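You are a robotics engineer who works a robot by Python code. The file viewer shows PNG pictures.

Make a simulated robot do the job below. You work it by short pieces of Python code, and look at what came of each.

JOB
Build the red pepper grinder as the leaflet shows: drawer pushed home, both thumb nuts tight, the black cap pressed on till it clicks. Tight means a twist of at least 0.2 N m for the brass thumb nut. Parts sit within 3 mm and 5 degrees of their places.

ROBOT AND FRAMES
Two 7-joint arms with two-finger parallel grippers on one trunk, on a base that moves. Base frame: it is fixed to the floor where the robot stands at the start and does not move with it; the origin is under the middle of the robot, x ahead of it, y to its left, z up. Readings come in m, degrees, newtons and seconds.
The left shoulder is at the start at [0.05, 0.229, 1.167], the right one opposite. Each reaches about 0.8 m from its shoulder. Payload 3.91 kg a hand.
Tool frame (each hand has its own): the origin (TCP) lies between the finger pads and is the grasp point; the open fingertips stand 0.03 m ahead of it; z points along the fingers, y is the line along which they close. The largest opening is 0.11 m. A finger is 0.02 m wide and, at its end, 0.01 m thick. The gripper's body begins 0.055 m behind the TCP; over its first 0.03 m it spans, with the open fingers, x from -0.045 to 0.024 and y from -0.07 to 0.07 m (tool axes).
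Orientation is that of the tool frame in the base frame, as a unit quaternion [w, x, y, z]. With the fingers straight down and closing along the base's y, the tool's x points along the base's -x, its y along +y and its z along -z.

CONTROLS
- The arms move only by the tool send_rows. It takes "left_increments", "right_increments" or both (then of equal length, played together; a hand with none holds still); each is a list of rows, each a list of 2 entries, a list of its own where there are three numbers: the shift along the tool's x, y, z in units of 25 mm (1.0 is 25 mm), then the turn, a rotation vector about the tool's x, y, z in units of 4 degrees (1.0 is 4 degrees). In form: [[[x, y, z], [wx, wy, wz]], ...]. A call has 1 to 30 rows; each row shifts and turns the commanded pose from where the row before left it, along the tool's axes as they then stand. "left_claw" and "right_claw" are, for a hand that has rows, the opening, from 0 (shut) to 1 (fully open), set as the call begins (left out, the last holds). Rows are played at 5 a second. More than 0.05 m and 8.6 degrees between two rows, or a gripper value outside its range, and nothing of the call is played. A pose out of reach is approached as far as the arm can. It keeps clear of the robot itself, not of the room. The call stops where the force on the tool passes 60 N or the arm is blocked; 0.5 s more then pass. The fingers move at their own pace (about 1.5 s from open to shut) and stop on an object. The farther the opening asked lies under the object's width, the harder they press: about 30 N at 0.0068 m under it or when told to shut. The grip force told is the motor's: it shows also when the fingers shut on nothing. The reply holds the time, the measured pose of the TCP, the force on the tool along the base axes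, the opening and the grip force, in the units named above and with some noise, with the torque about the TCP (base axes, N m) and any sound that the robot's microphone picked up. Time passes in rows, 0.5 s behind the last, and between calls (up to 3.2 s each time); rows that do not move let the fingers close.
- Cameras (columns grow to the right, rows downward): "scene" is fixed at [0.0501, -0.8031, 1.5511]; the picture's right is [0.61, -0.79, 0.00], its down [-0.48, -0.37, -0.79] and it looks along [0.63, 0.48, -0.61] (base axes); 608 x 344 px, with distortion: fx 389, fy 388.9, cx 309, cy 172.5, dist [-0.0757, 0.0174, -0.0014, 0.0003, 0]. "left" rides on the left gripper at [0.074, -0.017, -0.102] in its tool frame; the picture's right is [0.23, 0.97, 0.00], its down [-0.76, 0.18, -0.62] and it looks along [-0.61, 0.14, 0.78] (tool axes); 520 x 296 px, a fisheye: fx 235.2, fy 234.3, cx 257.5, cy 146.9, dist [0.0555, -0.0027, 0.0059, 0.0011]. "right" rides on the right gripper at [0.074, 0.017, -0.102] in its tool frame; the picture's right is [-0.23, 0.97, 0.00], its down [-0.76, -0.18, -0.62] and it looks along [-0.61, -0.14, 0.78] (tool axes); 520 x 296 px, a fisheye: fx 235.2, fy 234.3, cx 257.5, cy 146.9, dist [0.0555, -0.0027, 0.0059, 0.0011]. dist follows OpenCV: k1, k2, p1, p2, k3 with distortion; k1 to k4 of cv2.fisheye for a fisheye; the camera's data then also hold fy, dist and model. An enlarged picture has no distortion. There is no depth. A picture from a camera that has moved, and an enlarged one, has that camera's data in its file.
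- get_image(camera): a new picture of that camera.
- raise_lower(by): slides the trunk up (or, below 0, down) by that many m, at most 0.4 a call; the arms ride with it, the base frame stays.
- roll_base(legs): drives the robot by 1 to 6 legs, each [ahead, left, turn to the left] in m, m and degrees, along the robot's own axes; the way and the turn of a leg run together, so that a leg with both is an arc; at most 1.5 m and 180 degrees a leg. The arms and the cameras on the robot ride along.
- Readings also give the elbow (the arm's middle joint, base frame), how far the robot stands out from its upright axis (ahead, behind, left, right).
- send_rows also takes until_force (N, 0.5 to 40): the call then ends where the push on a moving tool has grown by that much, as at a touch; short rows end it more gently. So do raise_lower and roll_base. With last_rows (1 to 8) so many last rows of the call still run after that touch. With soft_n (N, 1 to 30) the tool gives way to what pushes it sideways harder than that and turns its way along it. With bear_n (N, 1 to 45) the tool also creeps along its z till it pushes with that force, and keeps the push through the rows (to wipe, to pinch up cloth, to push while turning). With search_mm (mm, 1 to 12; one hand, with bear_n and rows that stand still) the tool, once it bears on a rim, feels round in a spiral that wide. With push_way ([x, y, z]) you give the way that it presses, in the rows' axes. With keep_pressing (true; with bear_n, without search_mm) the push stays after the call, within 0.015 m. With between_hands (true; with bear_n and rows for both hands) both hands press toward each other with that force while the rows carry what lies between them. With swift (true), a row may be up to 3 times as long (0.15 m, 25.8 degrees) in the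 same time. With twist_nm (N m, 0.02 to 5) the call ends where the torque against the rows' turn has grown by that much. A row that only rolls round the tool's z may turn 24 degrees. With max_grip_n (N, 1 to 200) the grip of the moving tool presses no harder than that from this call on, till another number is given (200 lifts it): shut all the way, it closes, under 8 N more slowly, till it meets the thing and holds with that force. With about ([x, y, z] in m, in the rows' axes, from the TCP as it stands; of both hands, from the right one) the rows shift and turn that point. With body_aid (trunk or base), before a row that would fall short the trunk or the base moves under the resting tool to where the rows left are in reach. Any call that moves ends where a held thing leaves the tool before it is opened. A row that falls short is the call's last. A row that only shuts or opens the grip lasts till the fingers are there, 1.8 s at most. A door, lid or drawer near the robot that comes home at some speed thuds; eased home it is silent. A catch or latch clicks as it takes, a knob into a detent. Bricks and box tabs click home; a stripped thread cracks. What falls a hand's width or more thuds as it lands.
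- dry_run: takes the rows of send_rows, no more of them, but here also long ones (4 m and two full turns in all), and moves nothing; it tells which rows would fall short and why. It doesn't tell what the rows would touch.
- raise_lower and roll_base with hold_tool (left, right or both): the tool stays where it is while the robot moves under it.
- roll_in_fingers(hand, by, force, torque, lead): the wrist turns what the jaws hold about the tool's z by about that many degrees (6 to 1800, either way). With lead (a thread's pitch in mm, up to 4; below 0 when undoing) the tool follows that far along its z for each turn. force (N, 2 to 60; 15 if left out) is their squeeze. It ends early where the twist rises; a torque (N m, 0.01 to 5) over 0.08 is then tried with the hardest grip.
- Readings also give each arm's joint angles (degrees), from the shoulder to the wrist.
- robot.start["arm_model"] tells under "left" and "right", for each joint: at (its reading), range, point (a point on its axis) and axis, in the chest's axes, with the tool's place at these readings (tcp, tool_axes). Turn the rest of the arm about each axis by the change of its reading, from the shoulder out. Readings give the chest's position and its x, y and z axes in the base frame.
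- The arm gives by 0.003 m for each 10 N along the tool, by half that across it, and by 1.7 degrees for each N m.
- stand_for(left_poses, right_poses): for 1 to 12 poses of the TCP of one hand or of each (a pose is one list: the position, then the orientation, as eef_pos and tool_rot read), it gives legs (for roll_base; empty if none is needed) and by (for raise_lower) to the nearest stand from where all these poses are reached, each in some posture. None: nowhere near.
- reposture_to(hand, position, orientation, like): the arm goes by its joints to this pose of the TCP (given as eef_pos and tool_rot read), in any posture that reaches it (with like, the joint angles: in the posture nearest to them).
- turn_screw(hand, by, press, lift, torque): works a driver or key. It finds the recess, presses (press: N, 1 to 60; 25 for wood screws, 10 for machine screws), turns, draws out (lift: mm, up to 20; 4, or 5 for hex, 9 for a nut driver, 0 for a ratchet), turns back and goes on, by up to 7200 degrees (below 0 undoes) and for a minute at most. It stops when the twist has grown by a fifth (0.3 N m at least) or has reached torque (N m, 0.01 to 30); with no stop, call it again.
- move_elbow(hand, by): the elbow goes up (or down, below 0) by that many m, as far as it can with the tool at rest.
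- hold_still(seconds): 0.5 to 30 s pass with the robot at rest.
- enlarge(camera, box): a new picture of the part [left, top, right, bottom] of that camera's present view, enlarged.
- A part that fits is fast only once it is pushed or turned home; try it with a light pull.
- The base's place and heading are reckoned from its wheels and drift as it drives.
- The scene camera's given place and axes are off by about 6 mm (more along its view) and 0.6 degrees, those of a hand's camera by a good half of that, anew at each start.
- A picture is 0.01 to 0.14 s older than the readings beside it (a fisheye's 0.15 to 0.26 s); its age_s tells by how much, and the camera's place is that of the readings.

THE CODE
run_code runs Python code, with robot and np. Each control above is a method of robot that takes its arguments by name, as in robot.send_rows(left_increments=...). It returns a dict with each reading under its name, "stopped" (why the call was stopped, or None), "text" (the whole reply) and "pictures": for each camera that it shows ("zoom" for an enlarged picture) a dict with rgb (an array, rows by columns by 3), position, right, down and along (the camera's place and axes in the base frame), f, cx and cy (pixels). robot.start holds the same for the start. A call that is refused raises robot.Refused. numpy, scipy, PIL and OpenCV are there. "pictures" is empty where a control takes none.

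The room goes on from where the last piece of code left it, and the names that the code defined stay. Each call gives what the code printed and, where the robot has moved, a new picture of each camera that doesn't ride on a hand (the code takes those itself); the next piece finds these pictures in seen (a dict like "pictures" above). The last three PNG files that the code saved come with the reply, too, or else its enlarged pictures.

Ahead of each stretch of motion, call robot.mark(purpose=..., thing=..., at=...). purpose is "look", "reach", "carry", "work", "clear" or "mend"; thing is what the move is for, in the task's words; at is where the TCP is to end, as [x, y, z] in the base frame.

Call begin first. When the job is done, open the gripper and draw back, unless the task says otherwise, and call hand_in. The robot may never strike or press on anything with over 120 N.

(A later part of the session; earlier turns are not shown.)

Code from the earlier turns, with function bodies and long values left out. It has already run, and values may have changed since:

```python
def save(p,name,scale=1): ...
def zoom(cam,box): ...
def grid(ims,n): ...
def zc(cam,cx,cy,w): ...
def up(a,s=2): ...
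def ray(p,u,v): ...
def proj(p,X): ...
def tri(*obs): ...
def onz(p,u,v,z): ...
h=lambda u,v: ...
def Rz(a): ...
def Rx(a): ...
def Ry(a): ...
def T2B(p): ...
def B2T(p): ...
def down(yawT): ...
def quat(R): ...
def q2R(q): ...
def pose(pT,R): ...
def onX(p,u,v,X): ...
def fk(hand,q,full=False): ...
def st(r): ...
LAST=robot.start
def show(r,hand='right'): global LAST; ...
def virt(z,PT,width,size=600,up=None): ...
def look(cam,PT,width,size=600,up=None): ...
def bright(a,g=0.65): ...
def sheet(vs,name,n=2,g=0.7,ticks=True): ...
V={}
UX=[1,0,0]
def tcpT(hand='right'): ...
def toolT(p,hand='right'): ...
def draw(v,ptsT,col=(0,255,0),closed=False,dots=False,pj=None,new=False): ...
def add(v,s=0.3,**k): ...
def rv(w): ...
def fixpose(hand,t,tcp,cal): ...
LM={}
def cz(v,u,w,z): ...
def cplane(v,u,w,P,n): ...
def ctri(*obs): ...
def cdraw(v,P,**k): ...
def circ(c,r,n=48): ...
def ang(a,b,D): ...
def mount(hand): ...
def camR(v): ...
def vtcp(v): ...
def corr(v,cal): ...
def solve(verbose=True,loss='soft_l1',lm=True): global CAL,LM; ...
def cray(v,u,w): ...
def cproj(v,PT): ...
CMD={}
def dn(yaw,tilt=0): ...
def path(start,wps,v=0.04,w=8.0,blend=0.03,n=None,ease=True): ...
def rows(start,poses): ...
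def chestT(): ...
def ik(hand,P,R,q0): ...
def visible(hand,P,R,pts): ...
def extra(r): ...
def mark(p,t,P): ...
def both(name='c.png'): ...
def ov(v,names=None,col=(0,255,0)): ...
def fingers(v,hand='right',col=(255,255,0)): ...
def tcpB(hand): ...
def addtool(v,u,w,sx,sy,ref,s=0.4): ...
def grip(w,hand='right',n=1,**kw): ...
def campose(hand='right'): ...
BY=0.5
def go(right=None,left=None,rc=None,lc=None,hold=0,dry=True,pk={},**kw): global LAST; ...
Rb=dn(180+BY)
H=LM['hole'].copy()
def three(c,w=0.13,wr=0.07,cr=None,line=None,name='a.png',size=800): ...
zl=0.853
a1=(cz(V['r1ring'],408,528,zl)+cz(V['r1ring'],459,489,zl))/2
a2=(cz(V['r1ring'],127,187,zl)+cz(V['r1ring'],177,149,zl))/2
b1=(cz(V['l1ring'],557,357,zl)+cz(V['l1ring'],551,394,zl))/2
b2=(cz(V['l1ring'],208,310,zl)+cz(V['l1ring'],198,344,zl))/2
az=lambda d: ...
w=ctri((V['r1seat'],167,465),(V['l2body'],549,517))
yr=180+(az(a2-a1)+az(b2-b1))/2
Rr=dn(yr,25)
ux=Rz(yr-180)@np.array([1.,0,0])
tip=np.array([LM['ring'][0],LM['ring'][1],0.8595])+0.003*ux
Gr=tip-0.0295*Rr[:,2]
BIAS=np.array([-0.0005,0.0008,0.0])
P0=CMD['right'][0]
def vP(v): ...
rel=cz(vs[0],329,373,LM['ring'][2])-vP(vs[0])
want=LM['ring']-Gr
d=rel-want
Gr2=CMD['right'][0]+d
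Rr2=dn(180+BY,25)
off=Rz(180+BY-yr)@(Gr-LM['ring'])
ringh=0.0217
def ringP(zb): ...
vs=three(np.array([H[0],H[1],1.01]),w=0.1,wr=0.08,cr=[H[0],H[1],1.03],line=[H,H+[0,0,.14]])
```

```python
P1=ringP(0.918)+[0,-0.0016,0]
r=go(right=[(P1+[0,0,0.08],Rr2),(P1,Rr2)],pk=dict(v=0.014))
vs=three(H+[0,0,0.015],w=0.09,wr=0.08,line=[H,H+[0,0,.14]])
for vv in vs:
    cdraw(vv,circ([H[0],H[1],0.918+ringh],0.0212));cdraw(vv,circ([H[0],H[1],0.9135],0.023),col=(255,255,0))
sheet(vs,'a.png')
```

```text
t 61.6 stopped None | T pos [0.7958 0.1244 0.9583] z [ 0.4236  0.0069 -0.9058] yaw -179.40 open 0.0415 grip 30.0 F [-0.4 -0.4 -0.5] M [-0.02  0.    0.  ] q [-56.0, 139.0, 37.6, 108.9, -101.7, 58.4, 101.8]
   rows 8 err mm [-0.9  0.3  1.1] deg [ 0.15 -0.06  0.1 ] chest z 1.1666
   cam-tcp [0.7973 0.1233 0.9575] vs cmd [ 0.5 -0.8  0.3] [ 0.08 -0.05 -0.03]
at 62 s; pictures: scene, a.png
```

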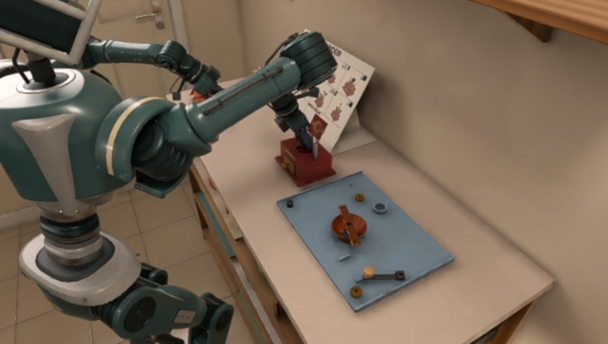

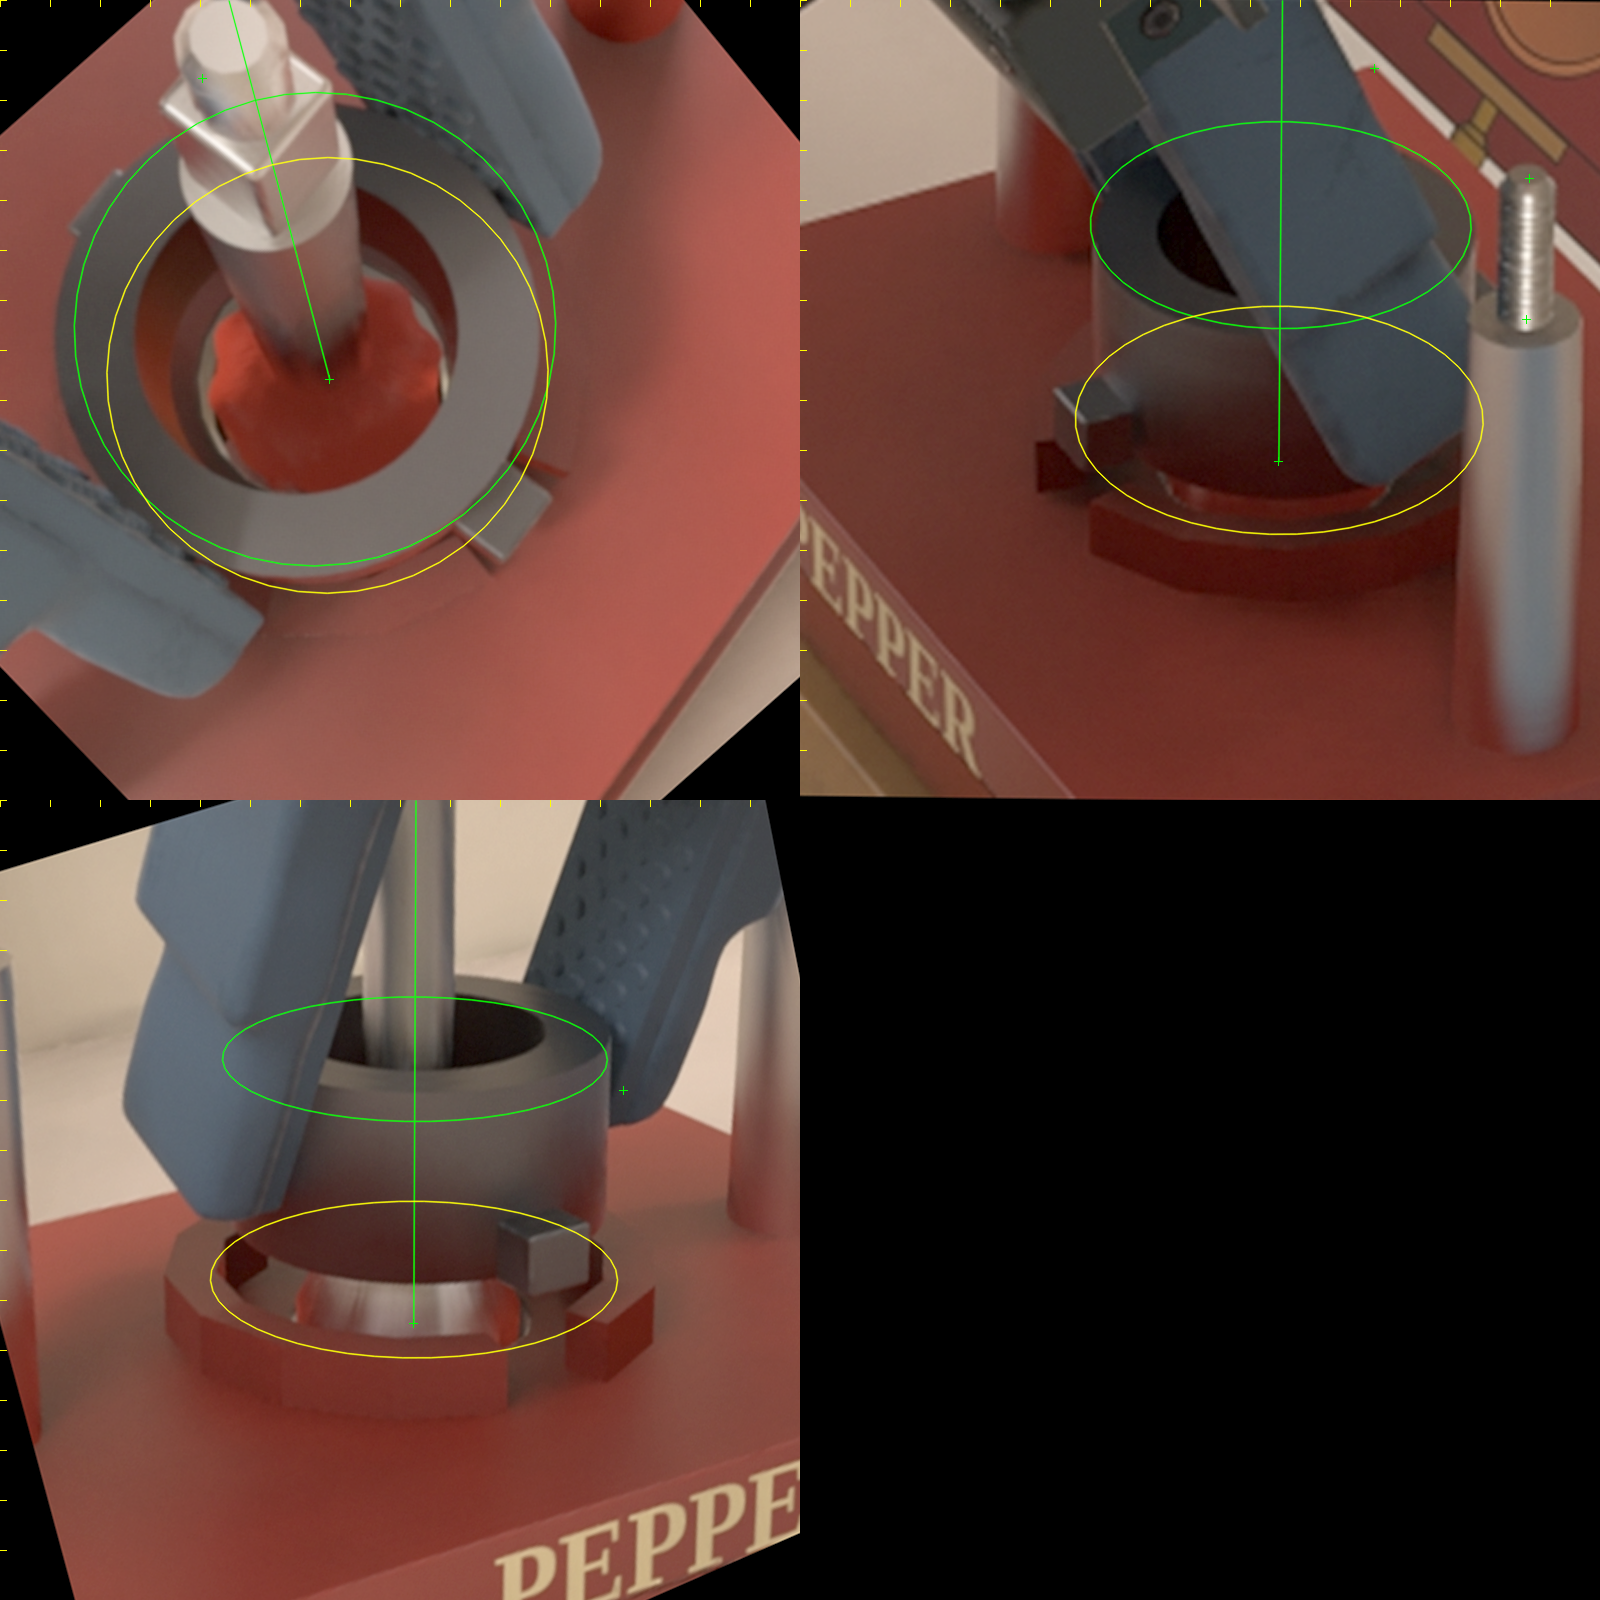

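```python
P0=CMD['right'][0]+[0.00035,0.0008,0]
r=go(right=[(P0+[0,0,-0.002],Rr2),(P0+[0,0,-0.018],Rr2)],pk=dict(v=0.0017,blend=0.0005),until_force=4)
vs=three(H+[0,0,0.015],w=0.09,wr=0.08,line=[H,H+[0,0,.14]])
for vv in vs:
    cdraw(vv,circ([H[0],H[1],H[2]+ringh],0.0212))
sheet(vs,'a.png')
```

```text
t 64.0 stopped stopped in row 9 (right hand): the force on the tool changed by as much as was asked; the commanded pose now lies on the row's line, as far along as the tool got | T pos [0.7973 0.1244 0.9478] z [ 0.424   0.005  -0.9057] yaw -179.42 open 0.0415 grip 30.1 F [-0.4 -0.8  0.5] M [-0.01  0.04  0.01] q [-57.3, 139.6, 37.2, 108.5, -102.8, 57.5, 102.8]
   rows 12 err mm [ 0.2 -0.5  8.6] deg [ 0.04 -0.09  0.08] chest z 1.1665
   cam-tcp [0.7991 0.1244 0.9488] vs cmd [ 2.  -0.5  1. ] [ 0.08 -0.13 -0.04]
   >> stopped in row 9 (right hand): the force on the tool changed by as much as was asked; the commanded pose now lies on the row's line, as far along as the tool got
at 64 s; pictures: scene, a.png
```

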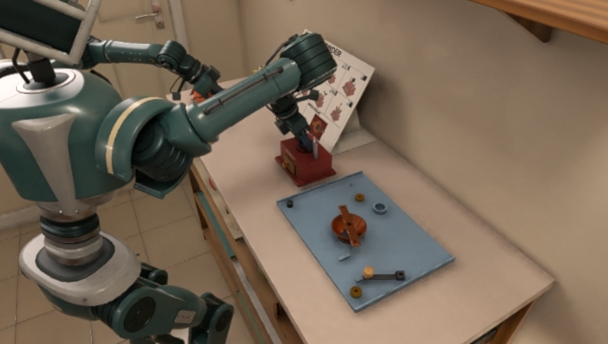

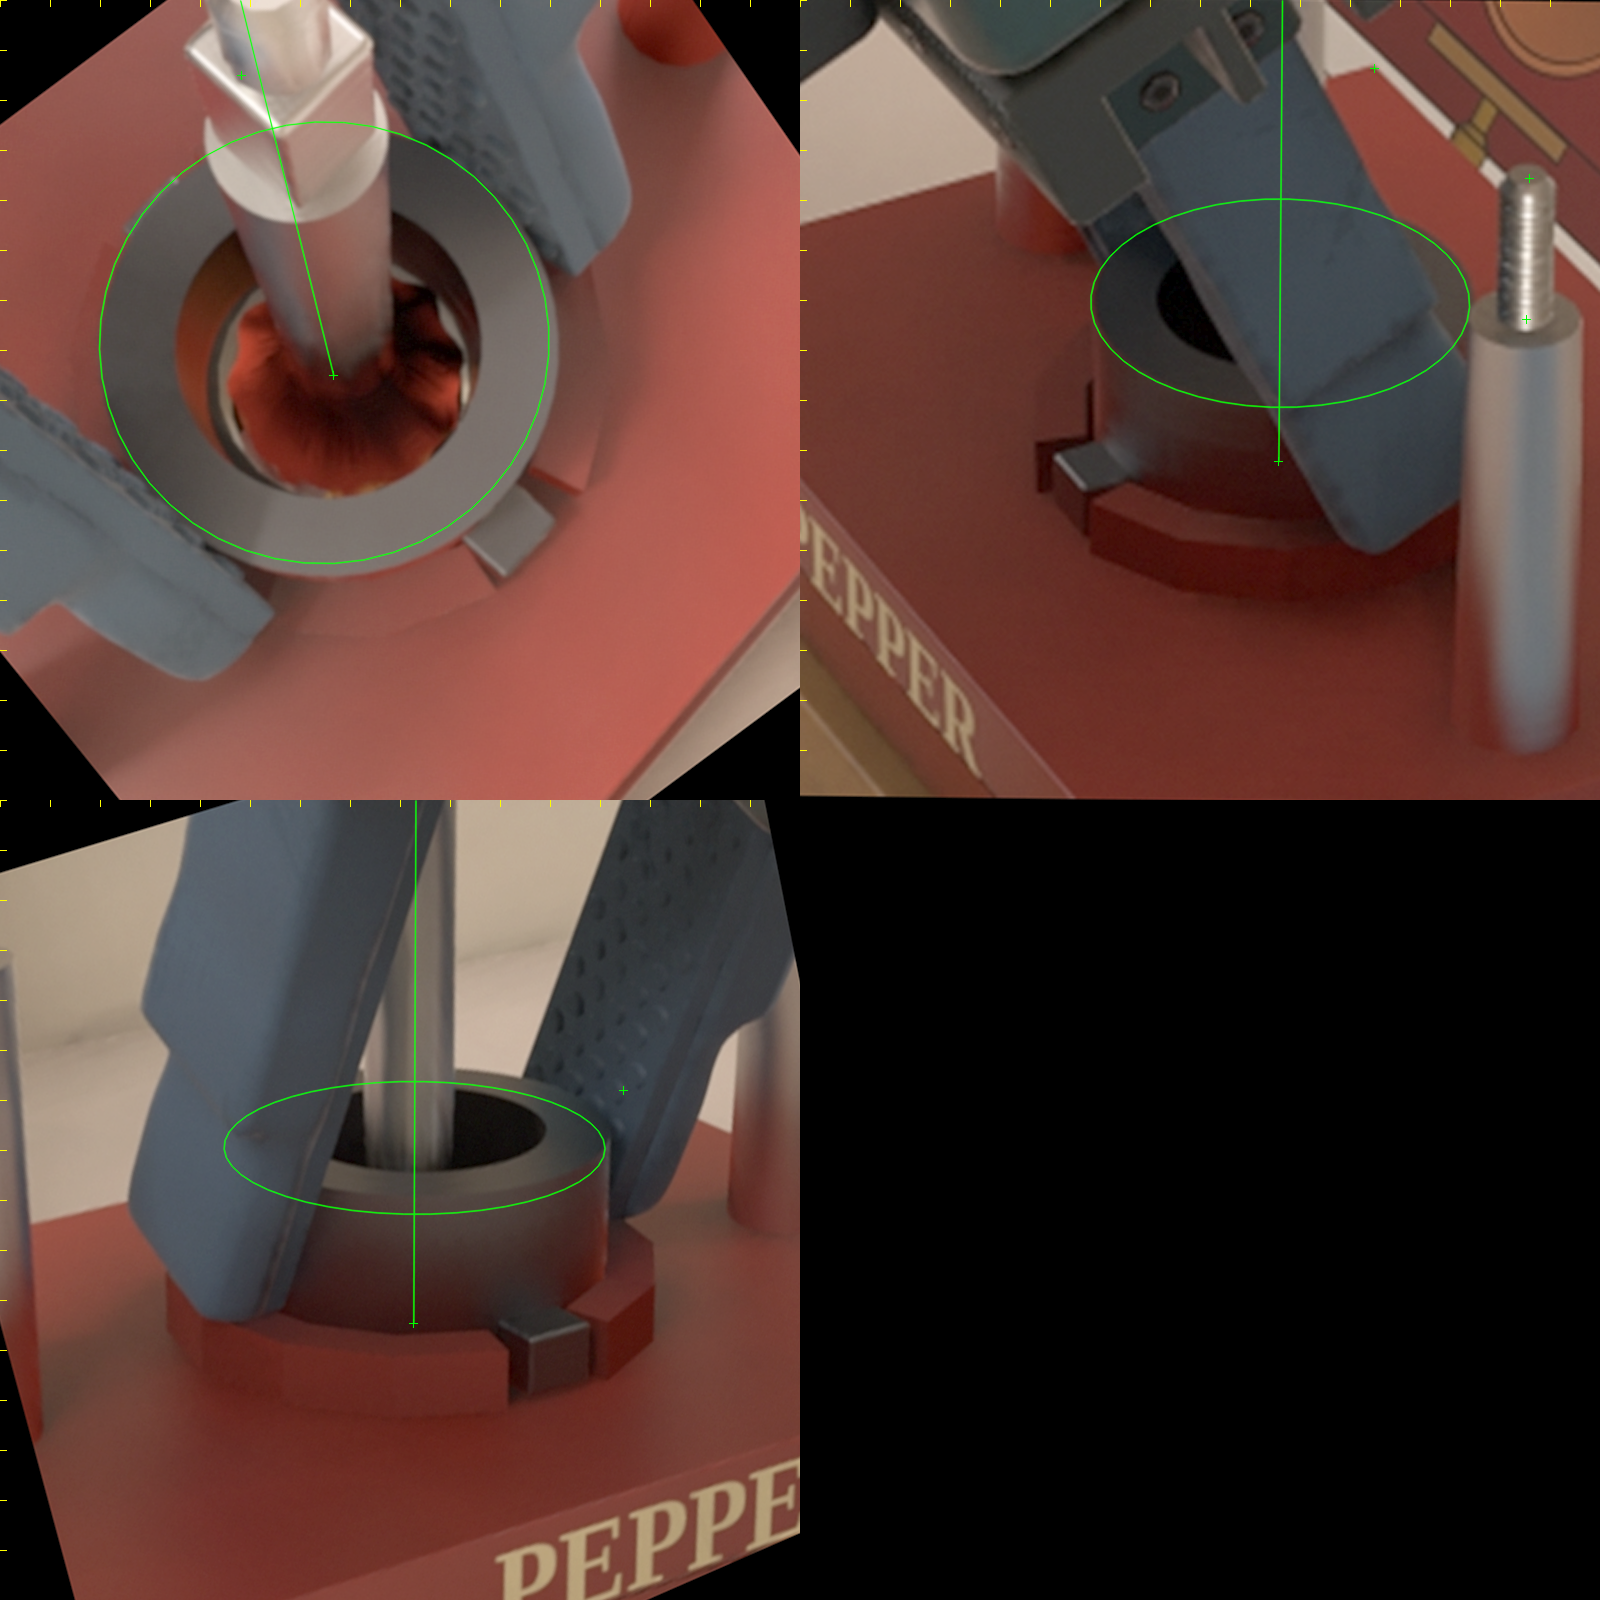

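```python
yh=180+az(LM['hopB']-LM['hopA']);Rh=dn(yh);Gh=np.array([*LM['hopC'][:2],0.9085]);print(yh)
BIAS=np.array([-0.001,0.0006,0])
P0=CMD['right'][0]
mark('clear','ring',P0-0.1*Rr2[:,2])
r=grip(0.05)
mark('reach','hopper',Gh)
r=go(right=[(P0-0.09*Rr2[:,2],Rr2),([0.755,-0.10,1.02],dn(235,6)),(Gh+BIAS+[0,0,0.07],Rh),(Gh+BIAS+[0,0,0.016],Rh)],pk=dict(v=0.035,blend=0.025))
print('elbow',B2T(LAST['right_elbow']))
vs=three(LM['hopC'],w=0.14,wr=0.13)
for vv in vs: fingers(vv)
V['l12']=ov(look('left',H+[0,0,0.055],0.13,800));cdraw(V['l12'],[H,H+[0,0,.12]])
sheet(vs+[V['l12']],'a.png')
```

```text
252.41722703906265
t 64.7 stopped None | T pos [0.7973 0.1242 0.9478] z [ 0.424   0.005  -0.9057] yaw -179.42 open 0.0499 grip 0.0 F [0.  0.2 0.4] M [-0.02  0.04  0.01] q [-57.2, 139.5, 37.2, 108.6, -102.8, 57.5, 102.8]
t 68.1 stopped None | T pos [ 0.7631 -0.1825  0.925 ] z [-0.003   0.0027 -1.    ] yaw -107.22 open 0.0499 grip 0.1 F [-1.2 -0.5 -0.5] M [ 0.02 -0.   -0.02] q [-40.8, 69.0, 44.5, 110.7, -104.1, 97.1, -31.8]
   rows 15 err mm [1.8 0.  0.5] deg [0.15 0.17 0.36] chest z 1.1667
   cam-tcp [ 0.7642 -0.1828  0.9257] vs cmd [ 2.9 -0.3  1.2] [0.05 0.04 0.26]
elbow [ 0.5247 -0.3652  1.0833]
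at 68 s; pictures: scene, a.png
```

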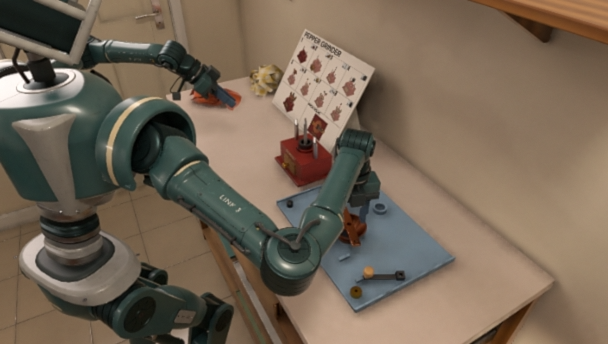

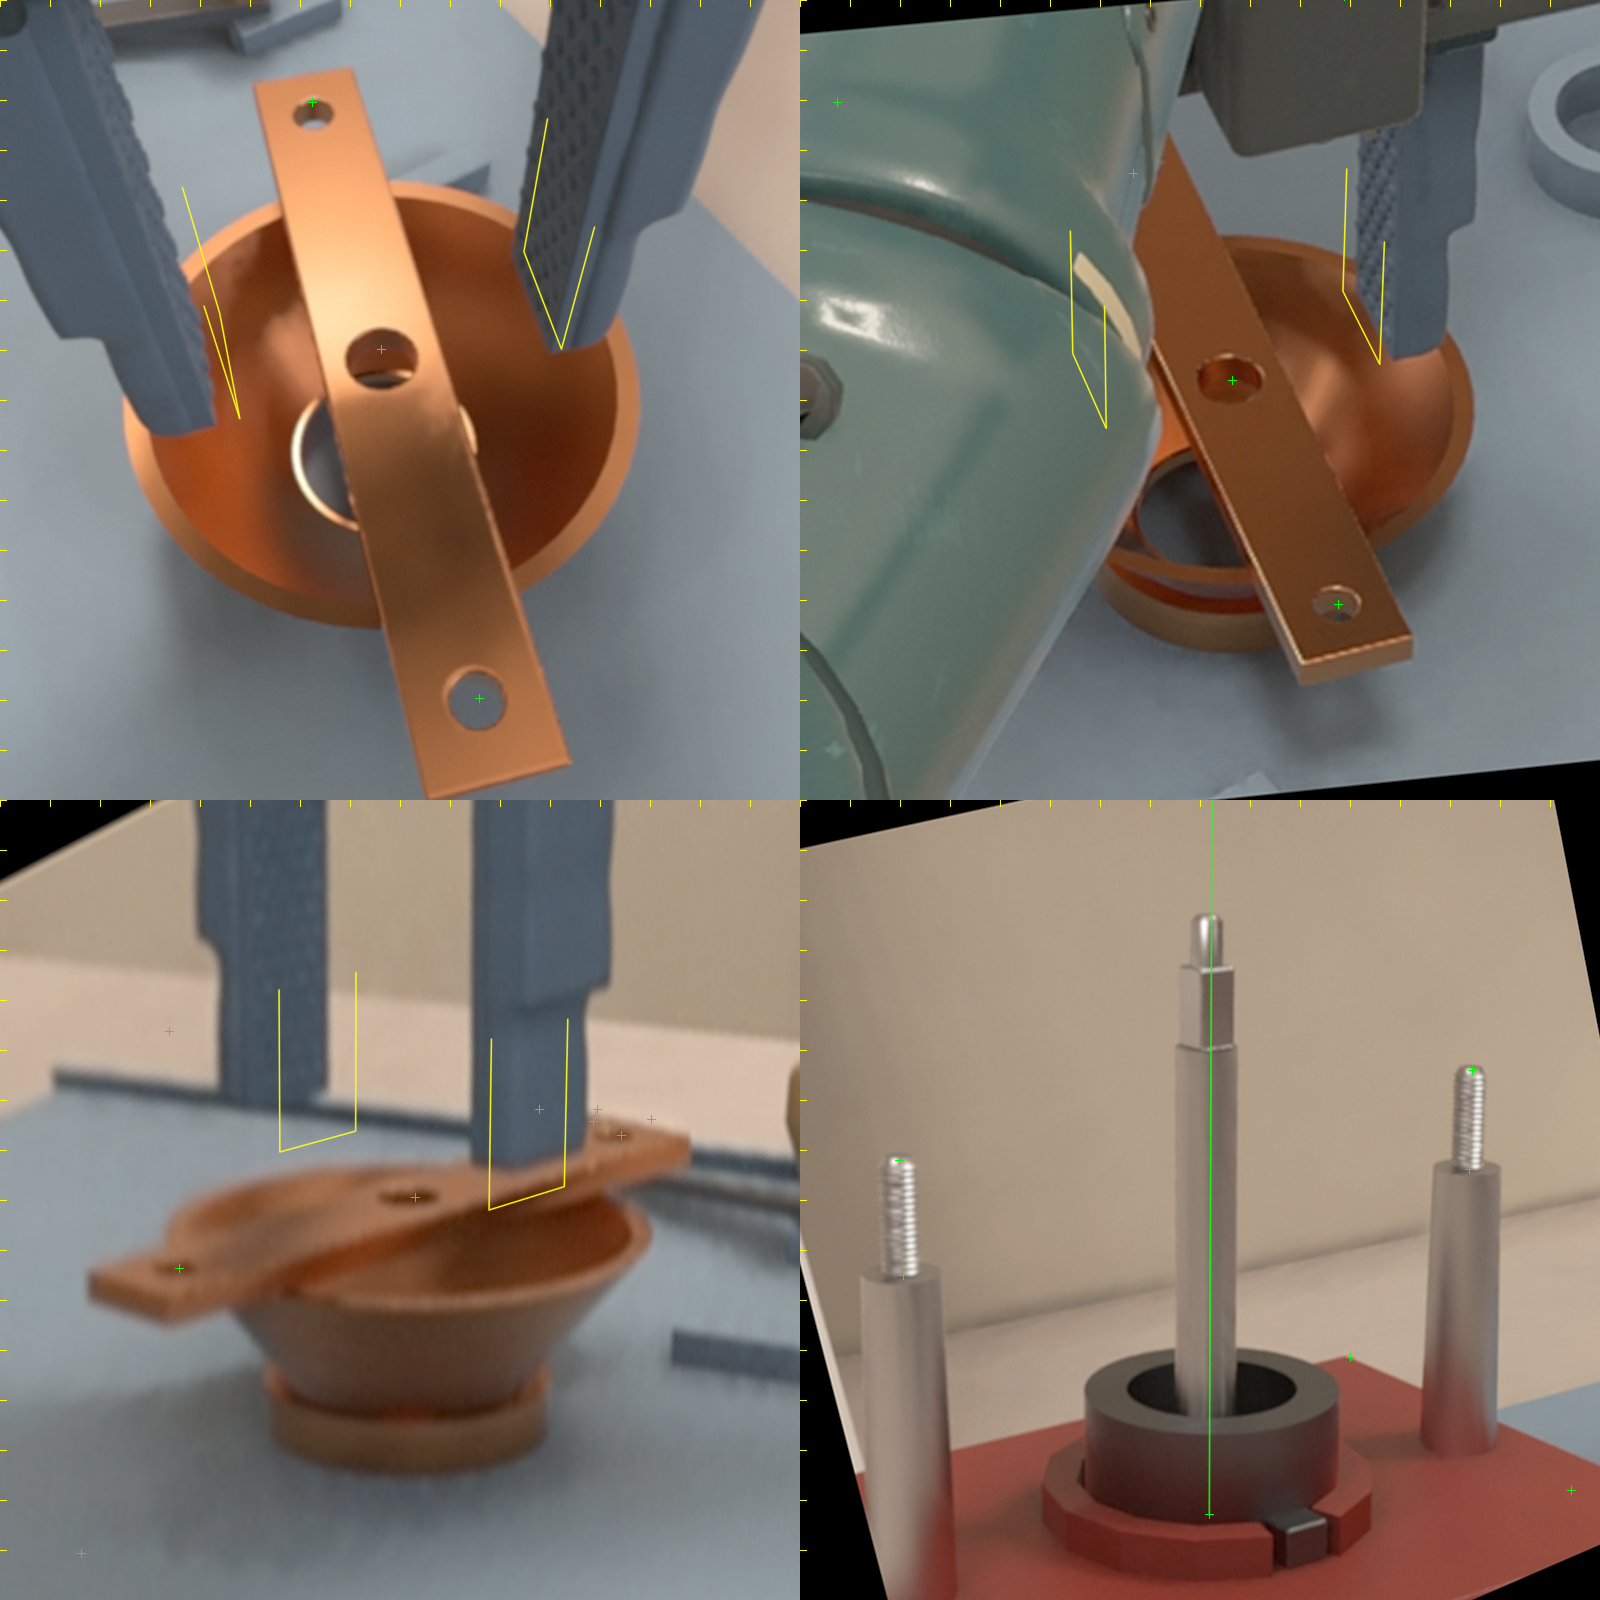

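```python
r=grip(0.028)
vs=three(LM['hopC'],w=0.14,wr=0.13)
for vv in vs: fingers(vv)
sheet(vs,'a.png');campose()
```

```text
t 68.8 stopped None | T pos [ 0.763  -0.1824  0.925 ] z [-0.0002  0.0028 -1.    ] yaw -107.22 open 0.0277 grip 0.0 F [-1.1 -0.5  0.1] M [-0.01 -0.   -0.02] q [-40.8, 69.0, 44.5, 110.7, -104.1, 97.1, -31.8]
   cam-tcp [ 0.7641 -0.1828  0.9257] vs cmd [ 2.8 -0.3  1.2] [0.05 0.03 0.27]
at 69 s; pictures: scene, a.png
```

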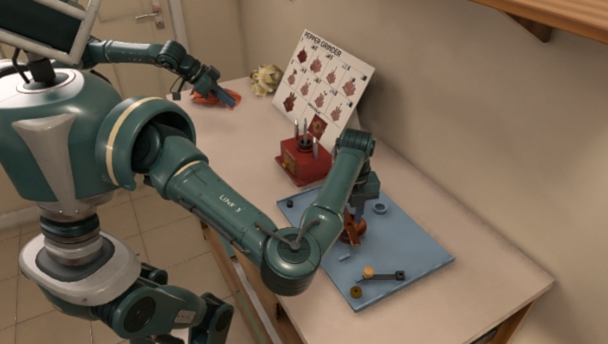

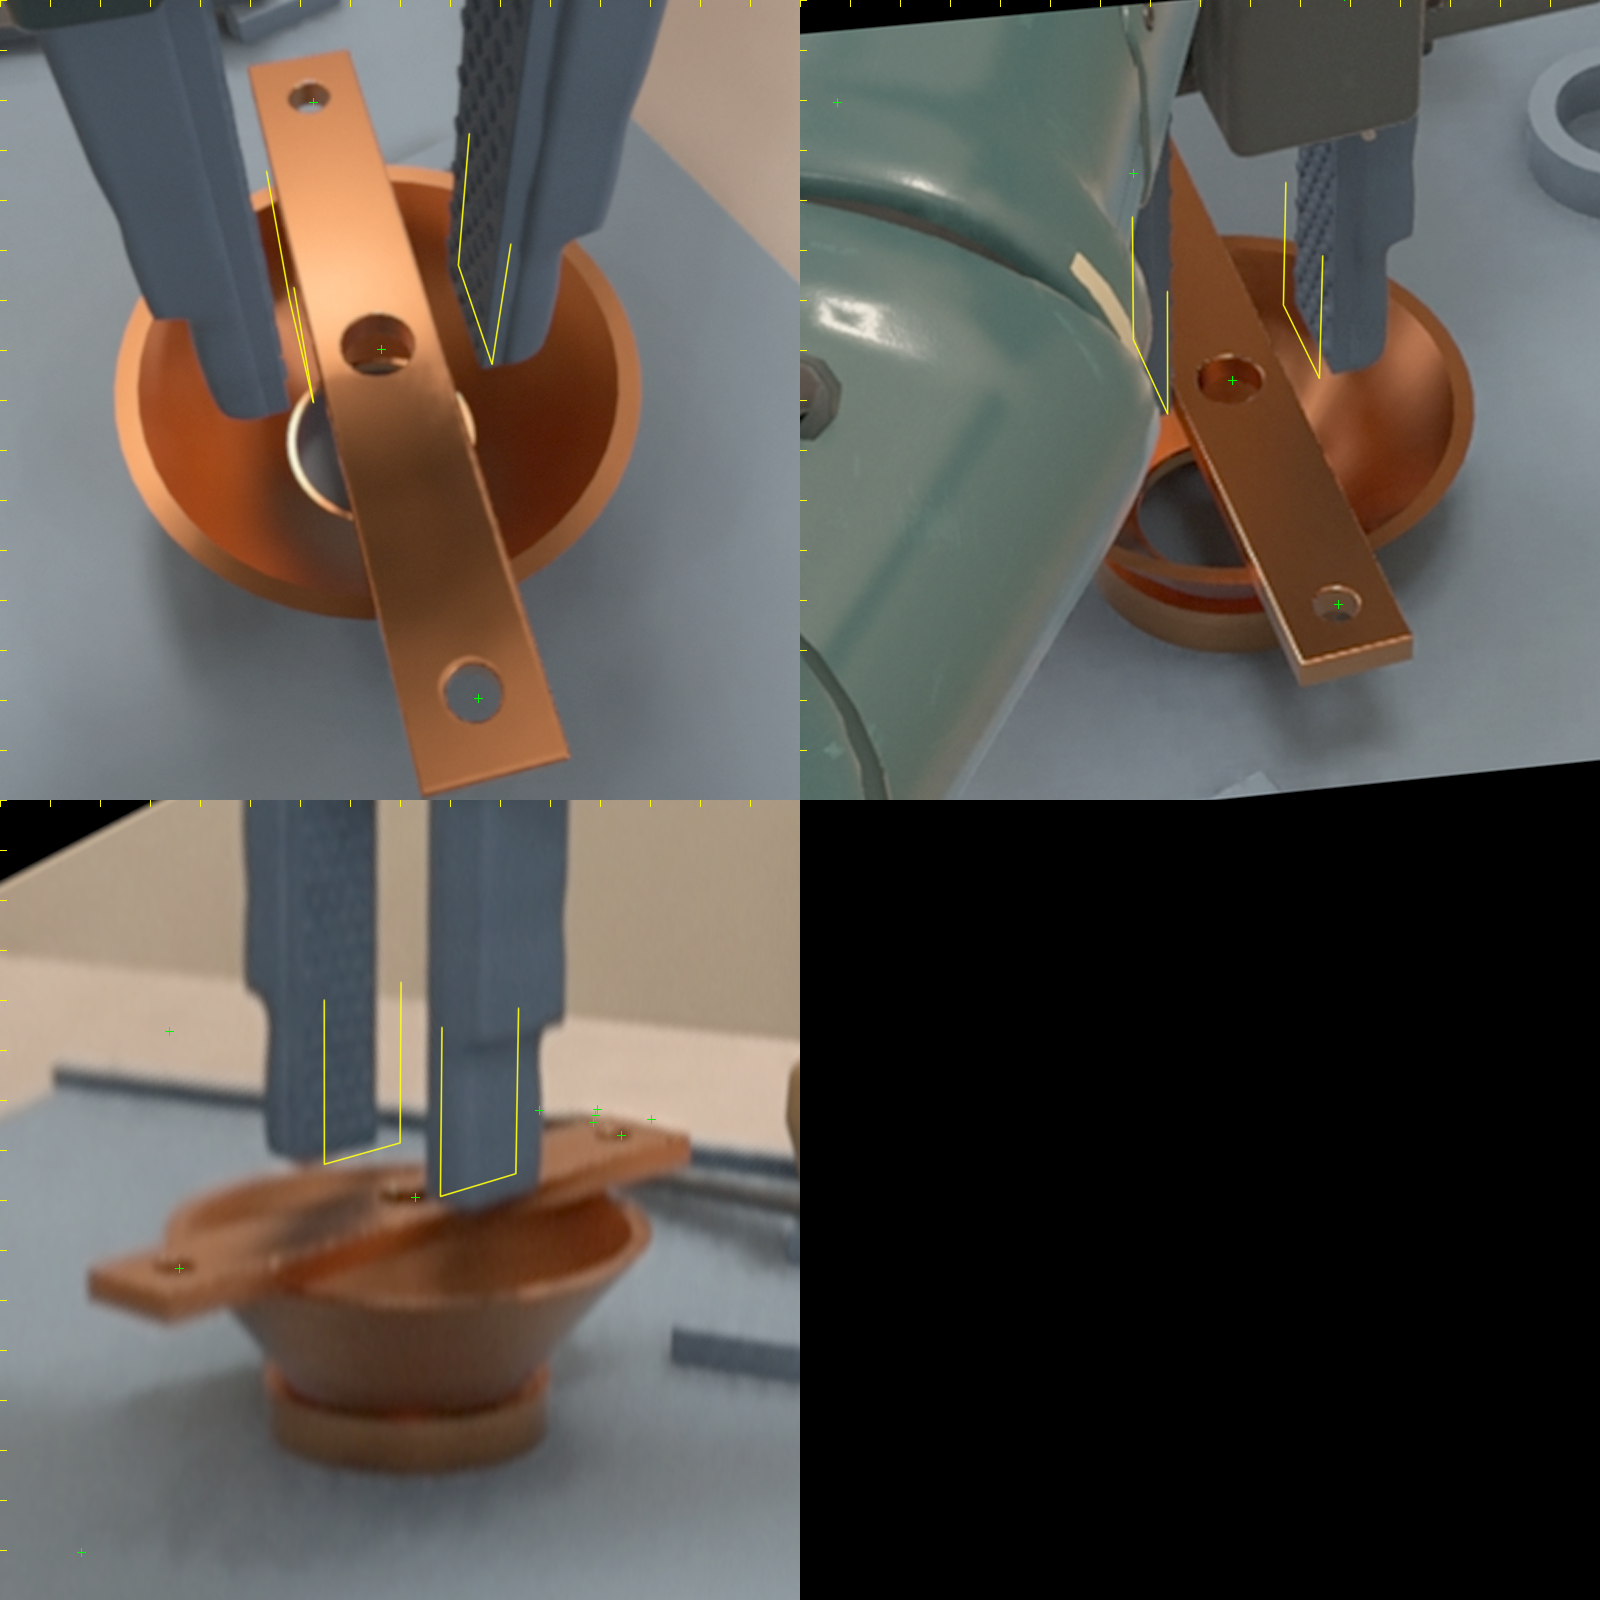

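```python
add(vs[0],0.25,hopA=(309,96),hopC=(377.5,343.5),hopB=(471,689))
rel=cz(vs[0],377.5,343.5,LM['hopC'][2]+0.0007)-vP(vs[0]);d=rel-(LM['hopC']-Gh);print(d, az(cz(vs[0],471,689,.89)-cz(vs[0],309,96,.89)))
Gh2=CMD['right'][0]+d
Rh=dn(yh-0.3)
r=go(right=[(Gh2+[0,0,.01],Rh),(Gh2,Rh)],pk=dict(v=0.008))
r=grip(0,n=2)
V['r13']=ov(look('right',LM['hopC'],0.14,800))
Rh2=dn(270+BY-0.1)
def hopP(ztop): return np.array([H[0],H[1],ztop+0.019])+[-0.0008,0.0,0]
mark('carry','hopper',hopP(0.9657))
r=go(right=[(Gh2+[0,0,0.08],Rh),(hopP(1.075)+[-0.01,-0.16,0],dn(262)),(hopP(1.075),Rh2),(hopP(1.018),Rh2)],pk=dict(v=0.024,blend=0.018),hold=2)
print('elbow',B2T(LAST['right_elbow']))
vs=three(np.array([H[0],H[1],0.995]),w=0.15,wr=0.14,cr=[H[0],H[1],1.018],line=[H,H+[0,0,.14]])
def holes(vv,z):
    for n,rad in (('hole',.0058),('postL',.004),('postR',.004)): cdraw(vv,circ([*LM[n][:2],z],rad))
for vv in vs: holes(vv,1.018)
sheet(vs+[V['r13']],'a.png')
```

```text
[-0.0016 -0.0012 -0.0165] 72.28041889447216
t 69.9 stopped None | T pos [ 0.7623 -0.183   0.9079] z [-0.0015  0.0013 -1.    ] yaw -107.73 open 0.0277 grip 0.0 F [ 0.3  1.  -0.4] M [-0.    0.01  0.01] q [-41.2, 68.4, 42.0, 110.1, -105.5, 94.3, -31.7]
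   rows 4 err mm [ 2.6  0.7 -0.1] deg [0.08 0.08 0.15] chest z 1.1667
   cam-tcp [ 0.7631 -0.1839  0.9072] vs cmd [ 3.4 -0.2 -0.9] [0.14 0.05 0.1 ]
t 70.9 stopped None | T pos [ 0.7622 -0.183   0.9079] z [-0.0015  0.0013 -1.    ] yaw -107.73 open 0.0195 grip 29.8 F [-0.5  0.6 -0.7] M [0.   0.07 0.  ] q [-41.2, 68.3, 42.0, 110.2, -105.5, 94.3, -31.7]
t 75.6 stopped None | T pos [0.8077 0.1253 1.0379] z [ 0.  0. -1.] yaw -89.66 open 0.0195 grip 29.7 F [ 0.1 -0.1 -0.5] M [-0.02  0.05  0.  ] q [-57.7, 135.6, 52.2, 87.7, -66.5, 78.1, -21.7]
   rows 21 err mm [1.5 0.4 0.9] deg [ 0.    0.   -0.06] chest z 1.167
   cam-tcp [0.8078 0.1246 1.0374] vs cmd [ 1.6 -0.4  0.4] [ 0.11 -0.01 -0.03]
elbow [ 0.6798 -0.1422  1.2813]
at 76 s; pictures: scene, a.png
```

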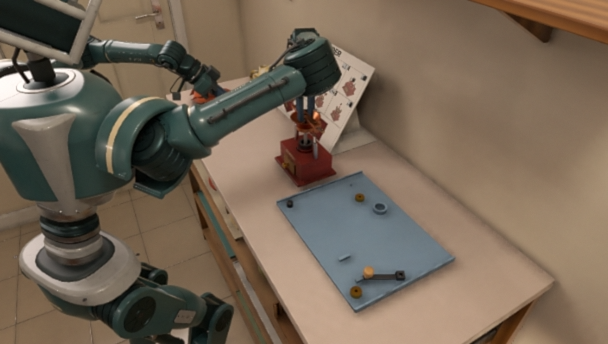

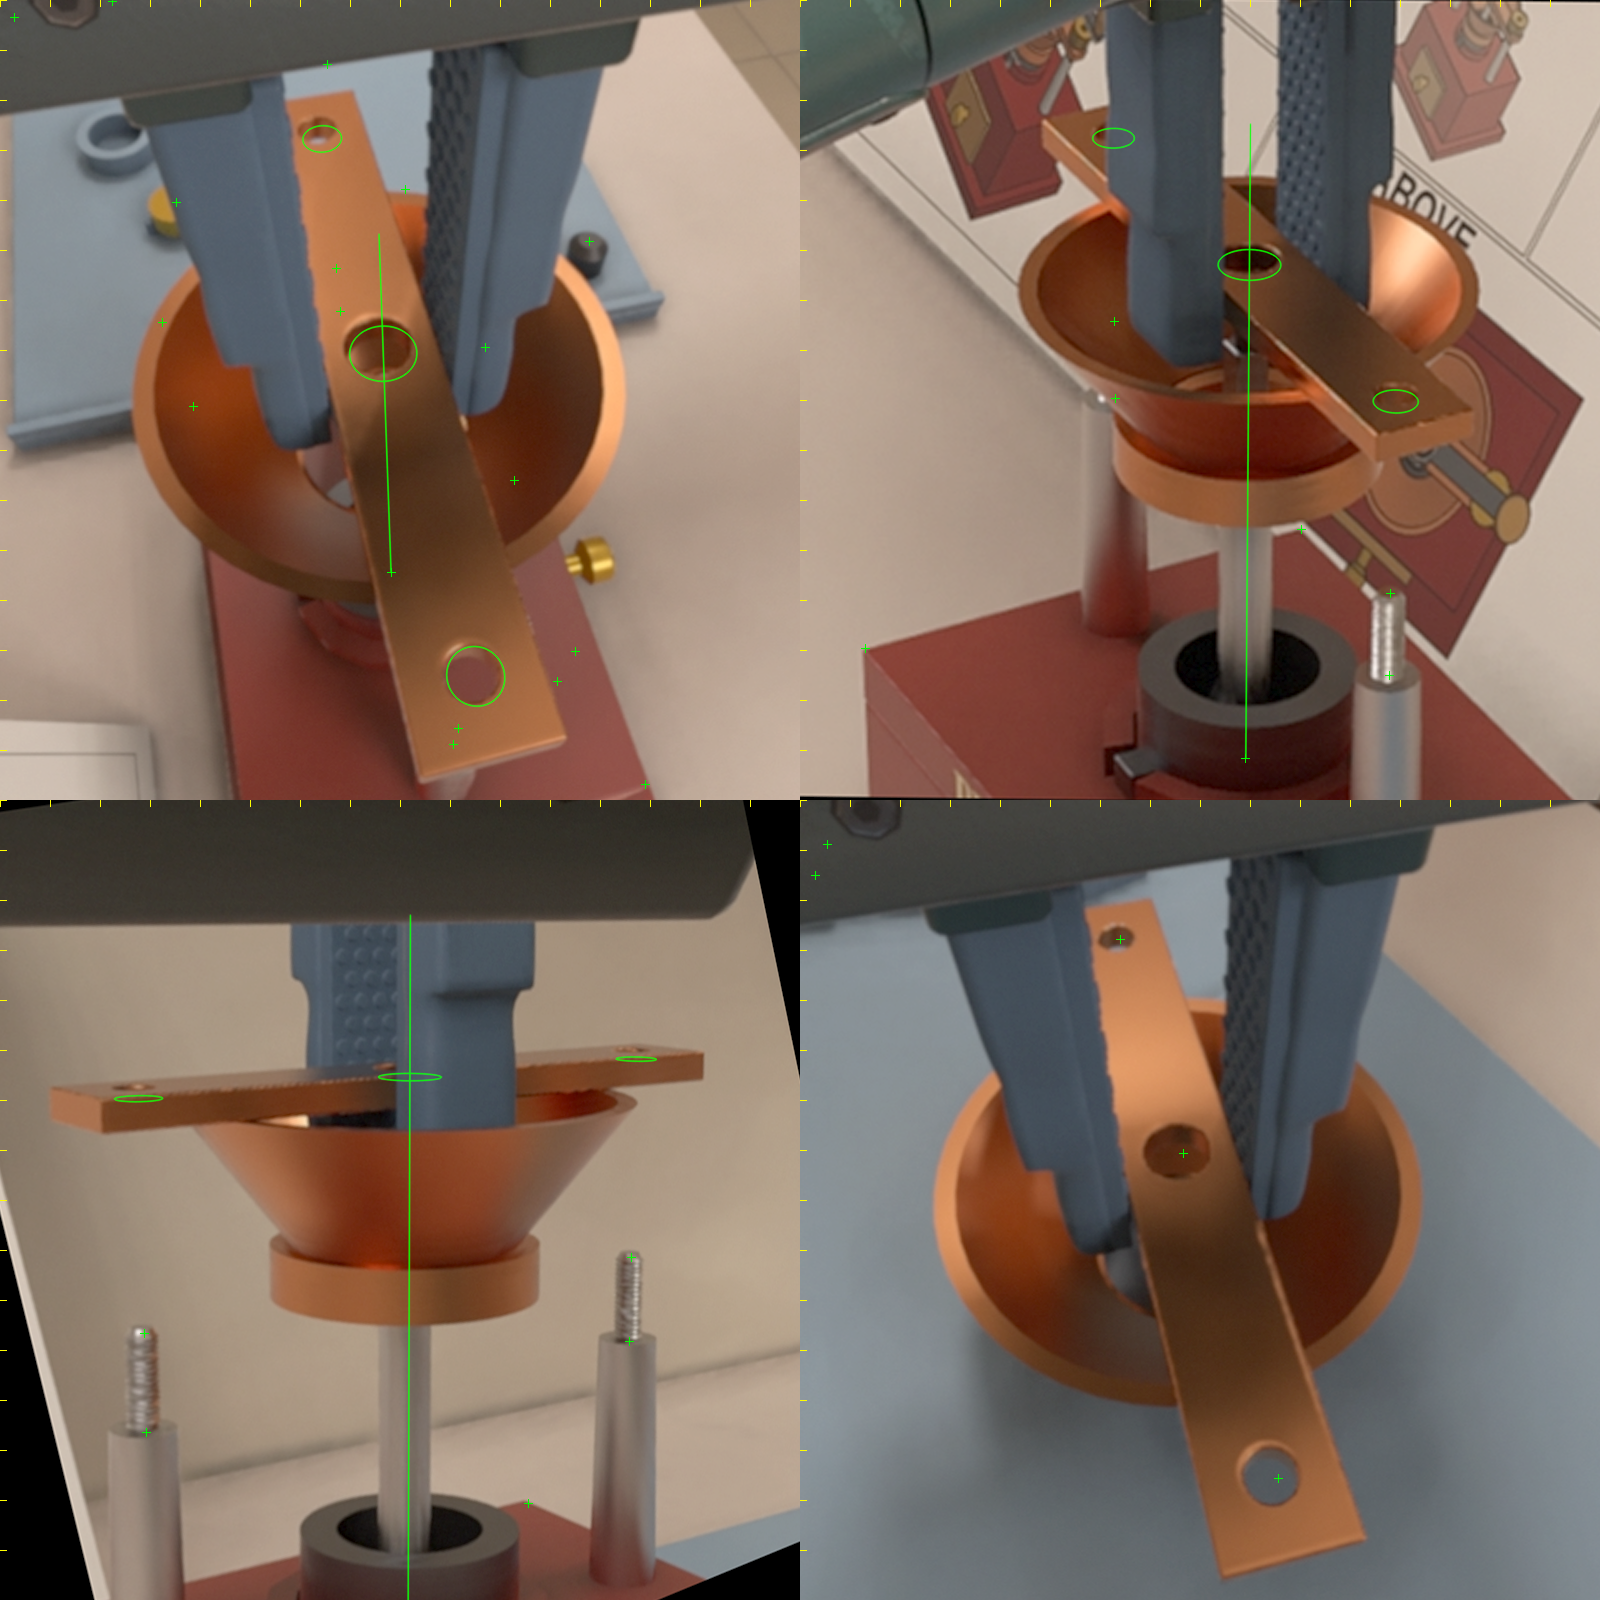

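```python
P0=CMD['right'][0]+[-0.0001,-0.0002,0]
r=go(right=[(P0+[0,0,-0.032],Rh2)],pk=dict(v=0.003),until_force=3,hold=1)
out=[]
for cam in ('scene','left'):
    for n in ('postL','postR'):
        vv=ov(look(cam,[*LM[n][:2],0.977],0.05,500));holes(vv,0.987);out.append(vv)
    vv=ov(look(cam,[*H[:2],0.935],0.07,500));cdraw(vv,[H,H+[0,0,.1]]);out.append(vv)
for n in ('postL','postR','hole'):
    vv=ov(look('right',[*LM[n][:2],0.985],0.035,500,up=UX));holes(vv,0.987);out.append(vv)
sheet(out,'a.png',3)
```

```text
t 78.4 stopped stopped in row 11 (right hand): the force on the tool changed by as much as was asked; the commanded pose now lies on the row's line, as far along as the tool got | T pos [0.8072 0.1249 1.0106] z [ 0.  0. -1.] yaw -89.66 open 0.0195 grip 29.6 F [0.3 0.  0.4] M [ 0.01 -0.02  0.  ] q [-58.5, 136.3, 48.8, 88.5, -66.3, 73.8, -21.8]
   rows 12 err mm [1.1 0.1 5.6] deg [ 0.    0.   -0.06] chest z 1.1663
   cam-tcp [0.8078 0.1244 1.0114] vs cmd [ 1.7 -0.5  0.8] [-0.03  0.06 -0.11]
   >> stopped in row 11 (right hand): the force on the tool changed by as much as was asked; the commanded pose now lies on the row's line, as far along as the tool got
at 78 s; pictures: scene, a.png
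```

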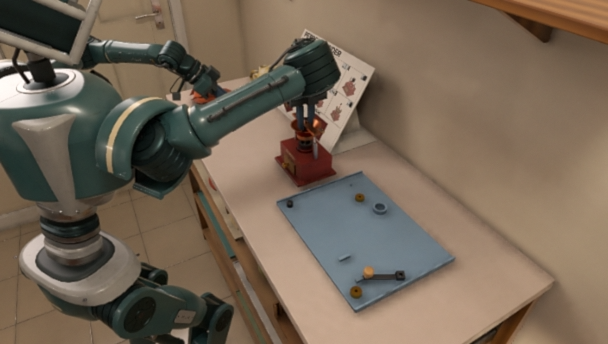

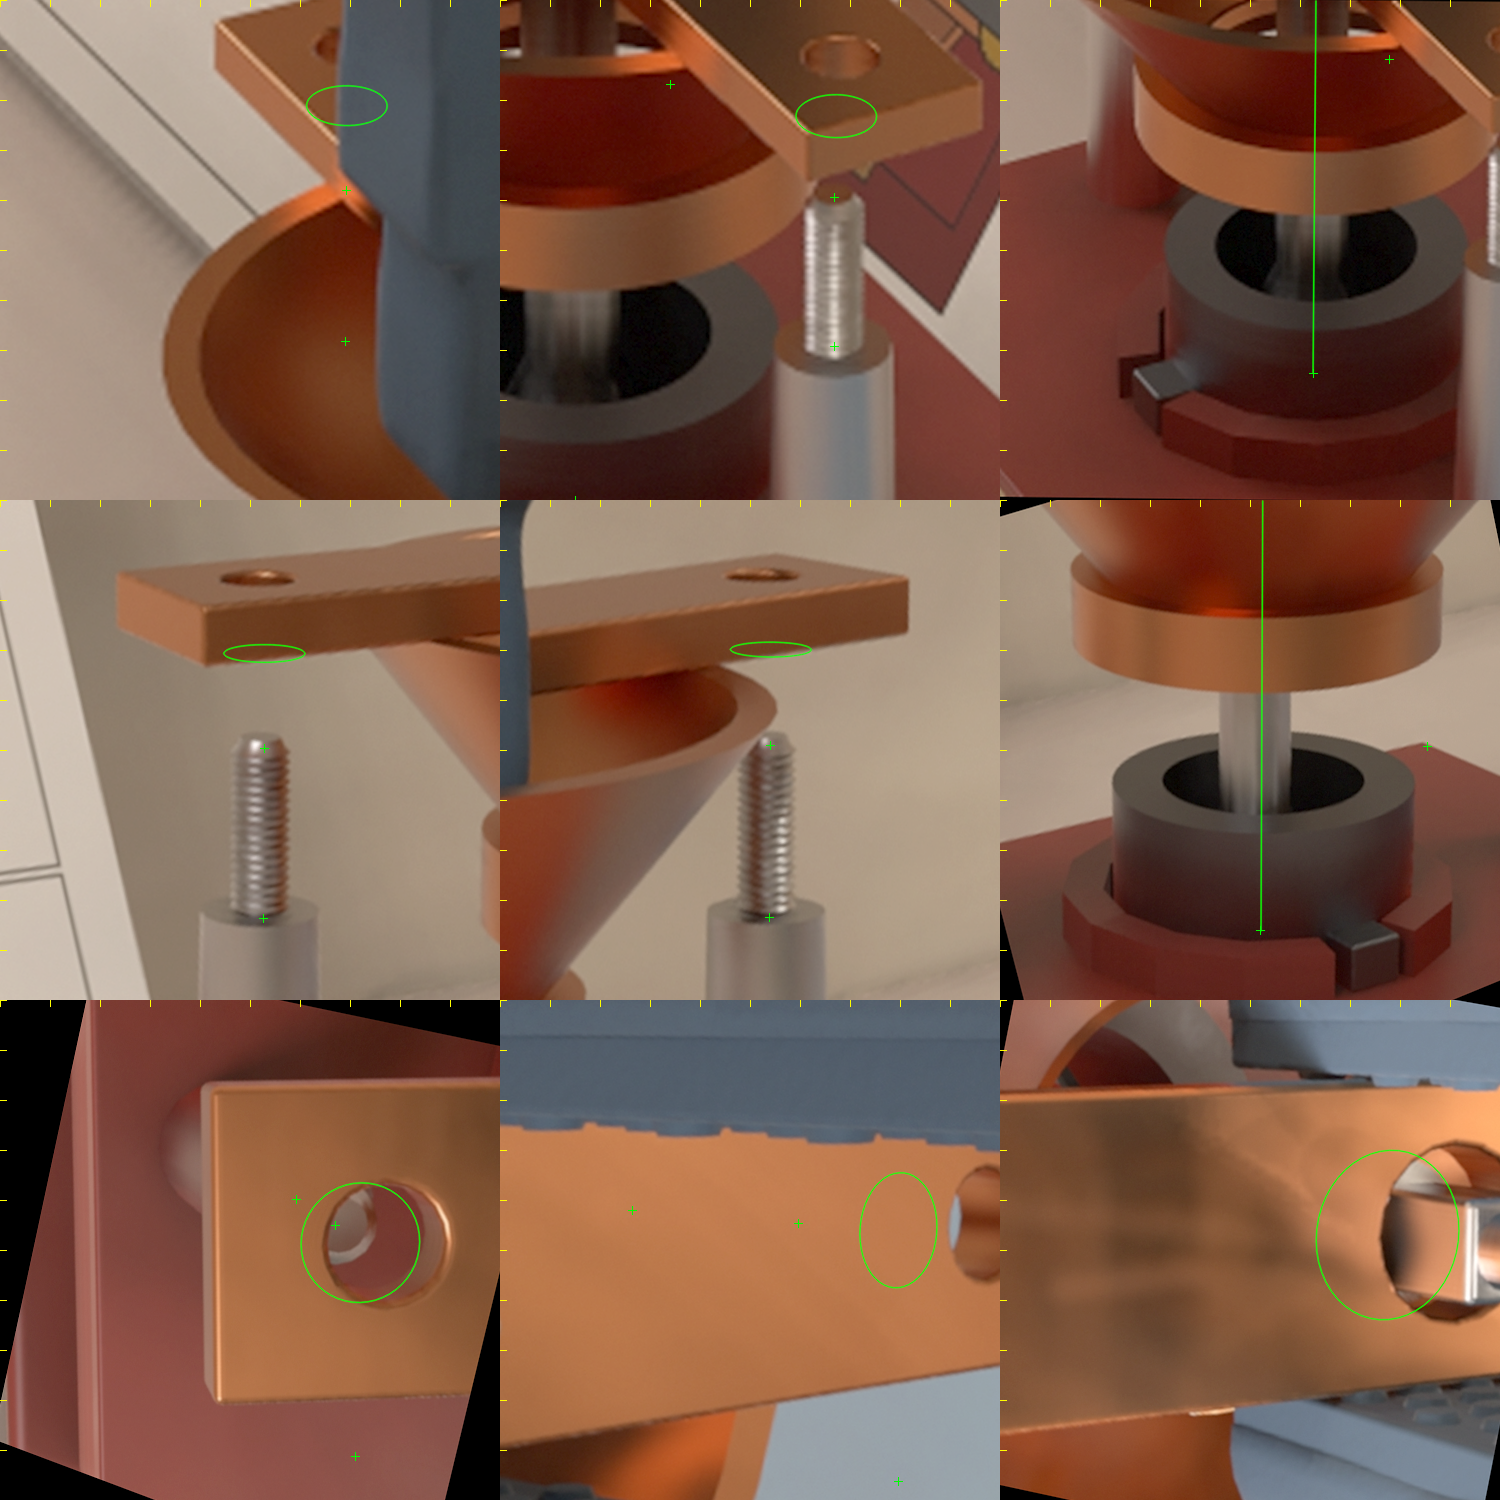

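```python
out=[]
for cam in ('right','scene','left'):
    vv=ov(look(cam,[*H[:2],0.997],0.03,600,up=UX if cam=='right' else None));holes(vv,0.9935);cdraw(vv,[H,H+[0,0,.11]]);out.append(vv)
sheet(out,'a.png',3)
```

```text
at 78 s; pictures: a.png
```

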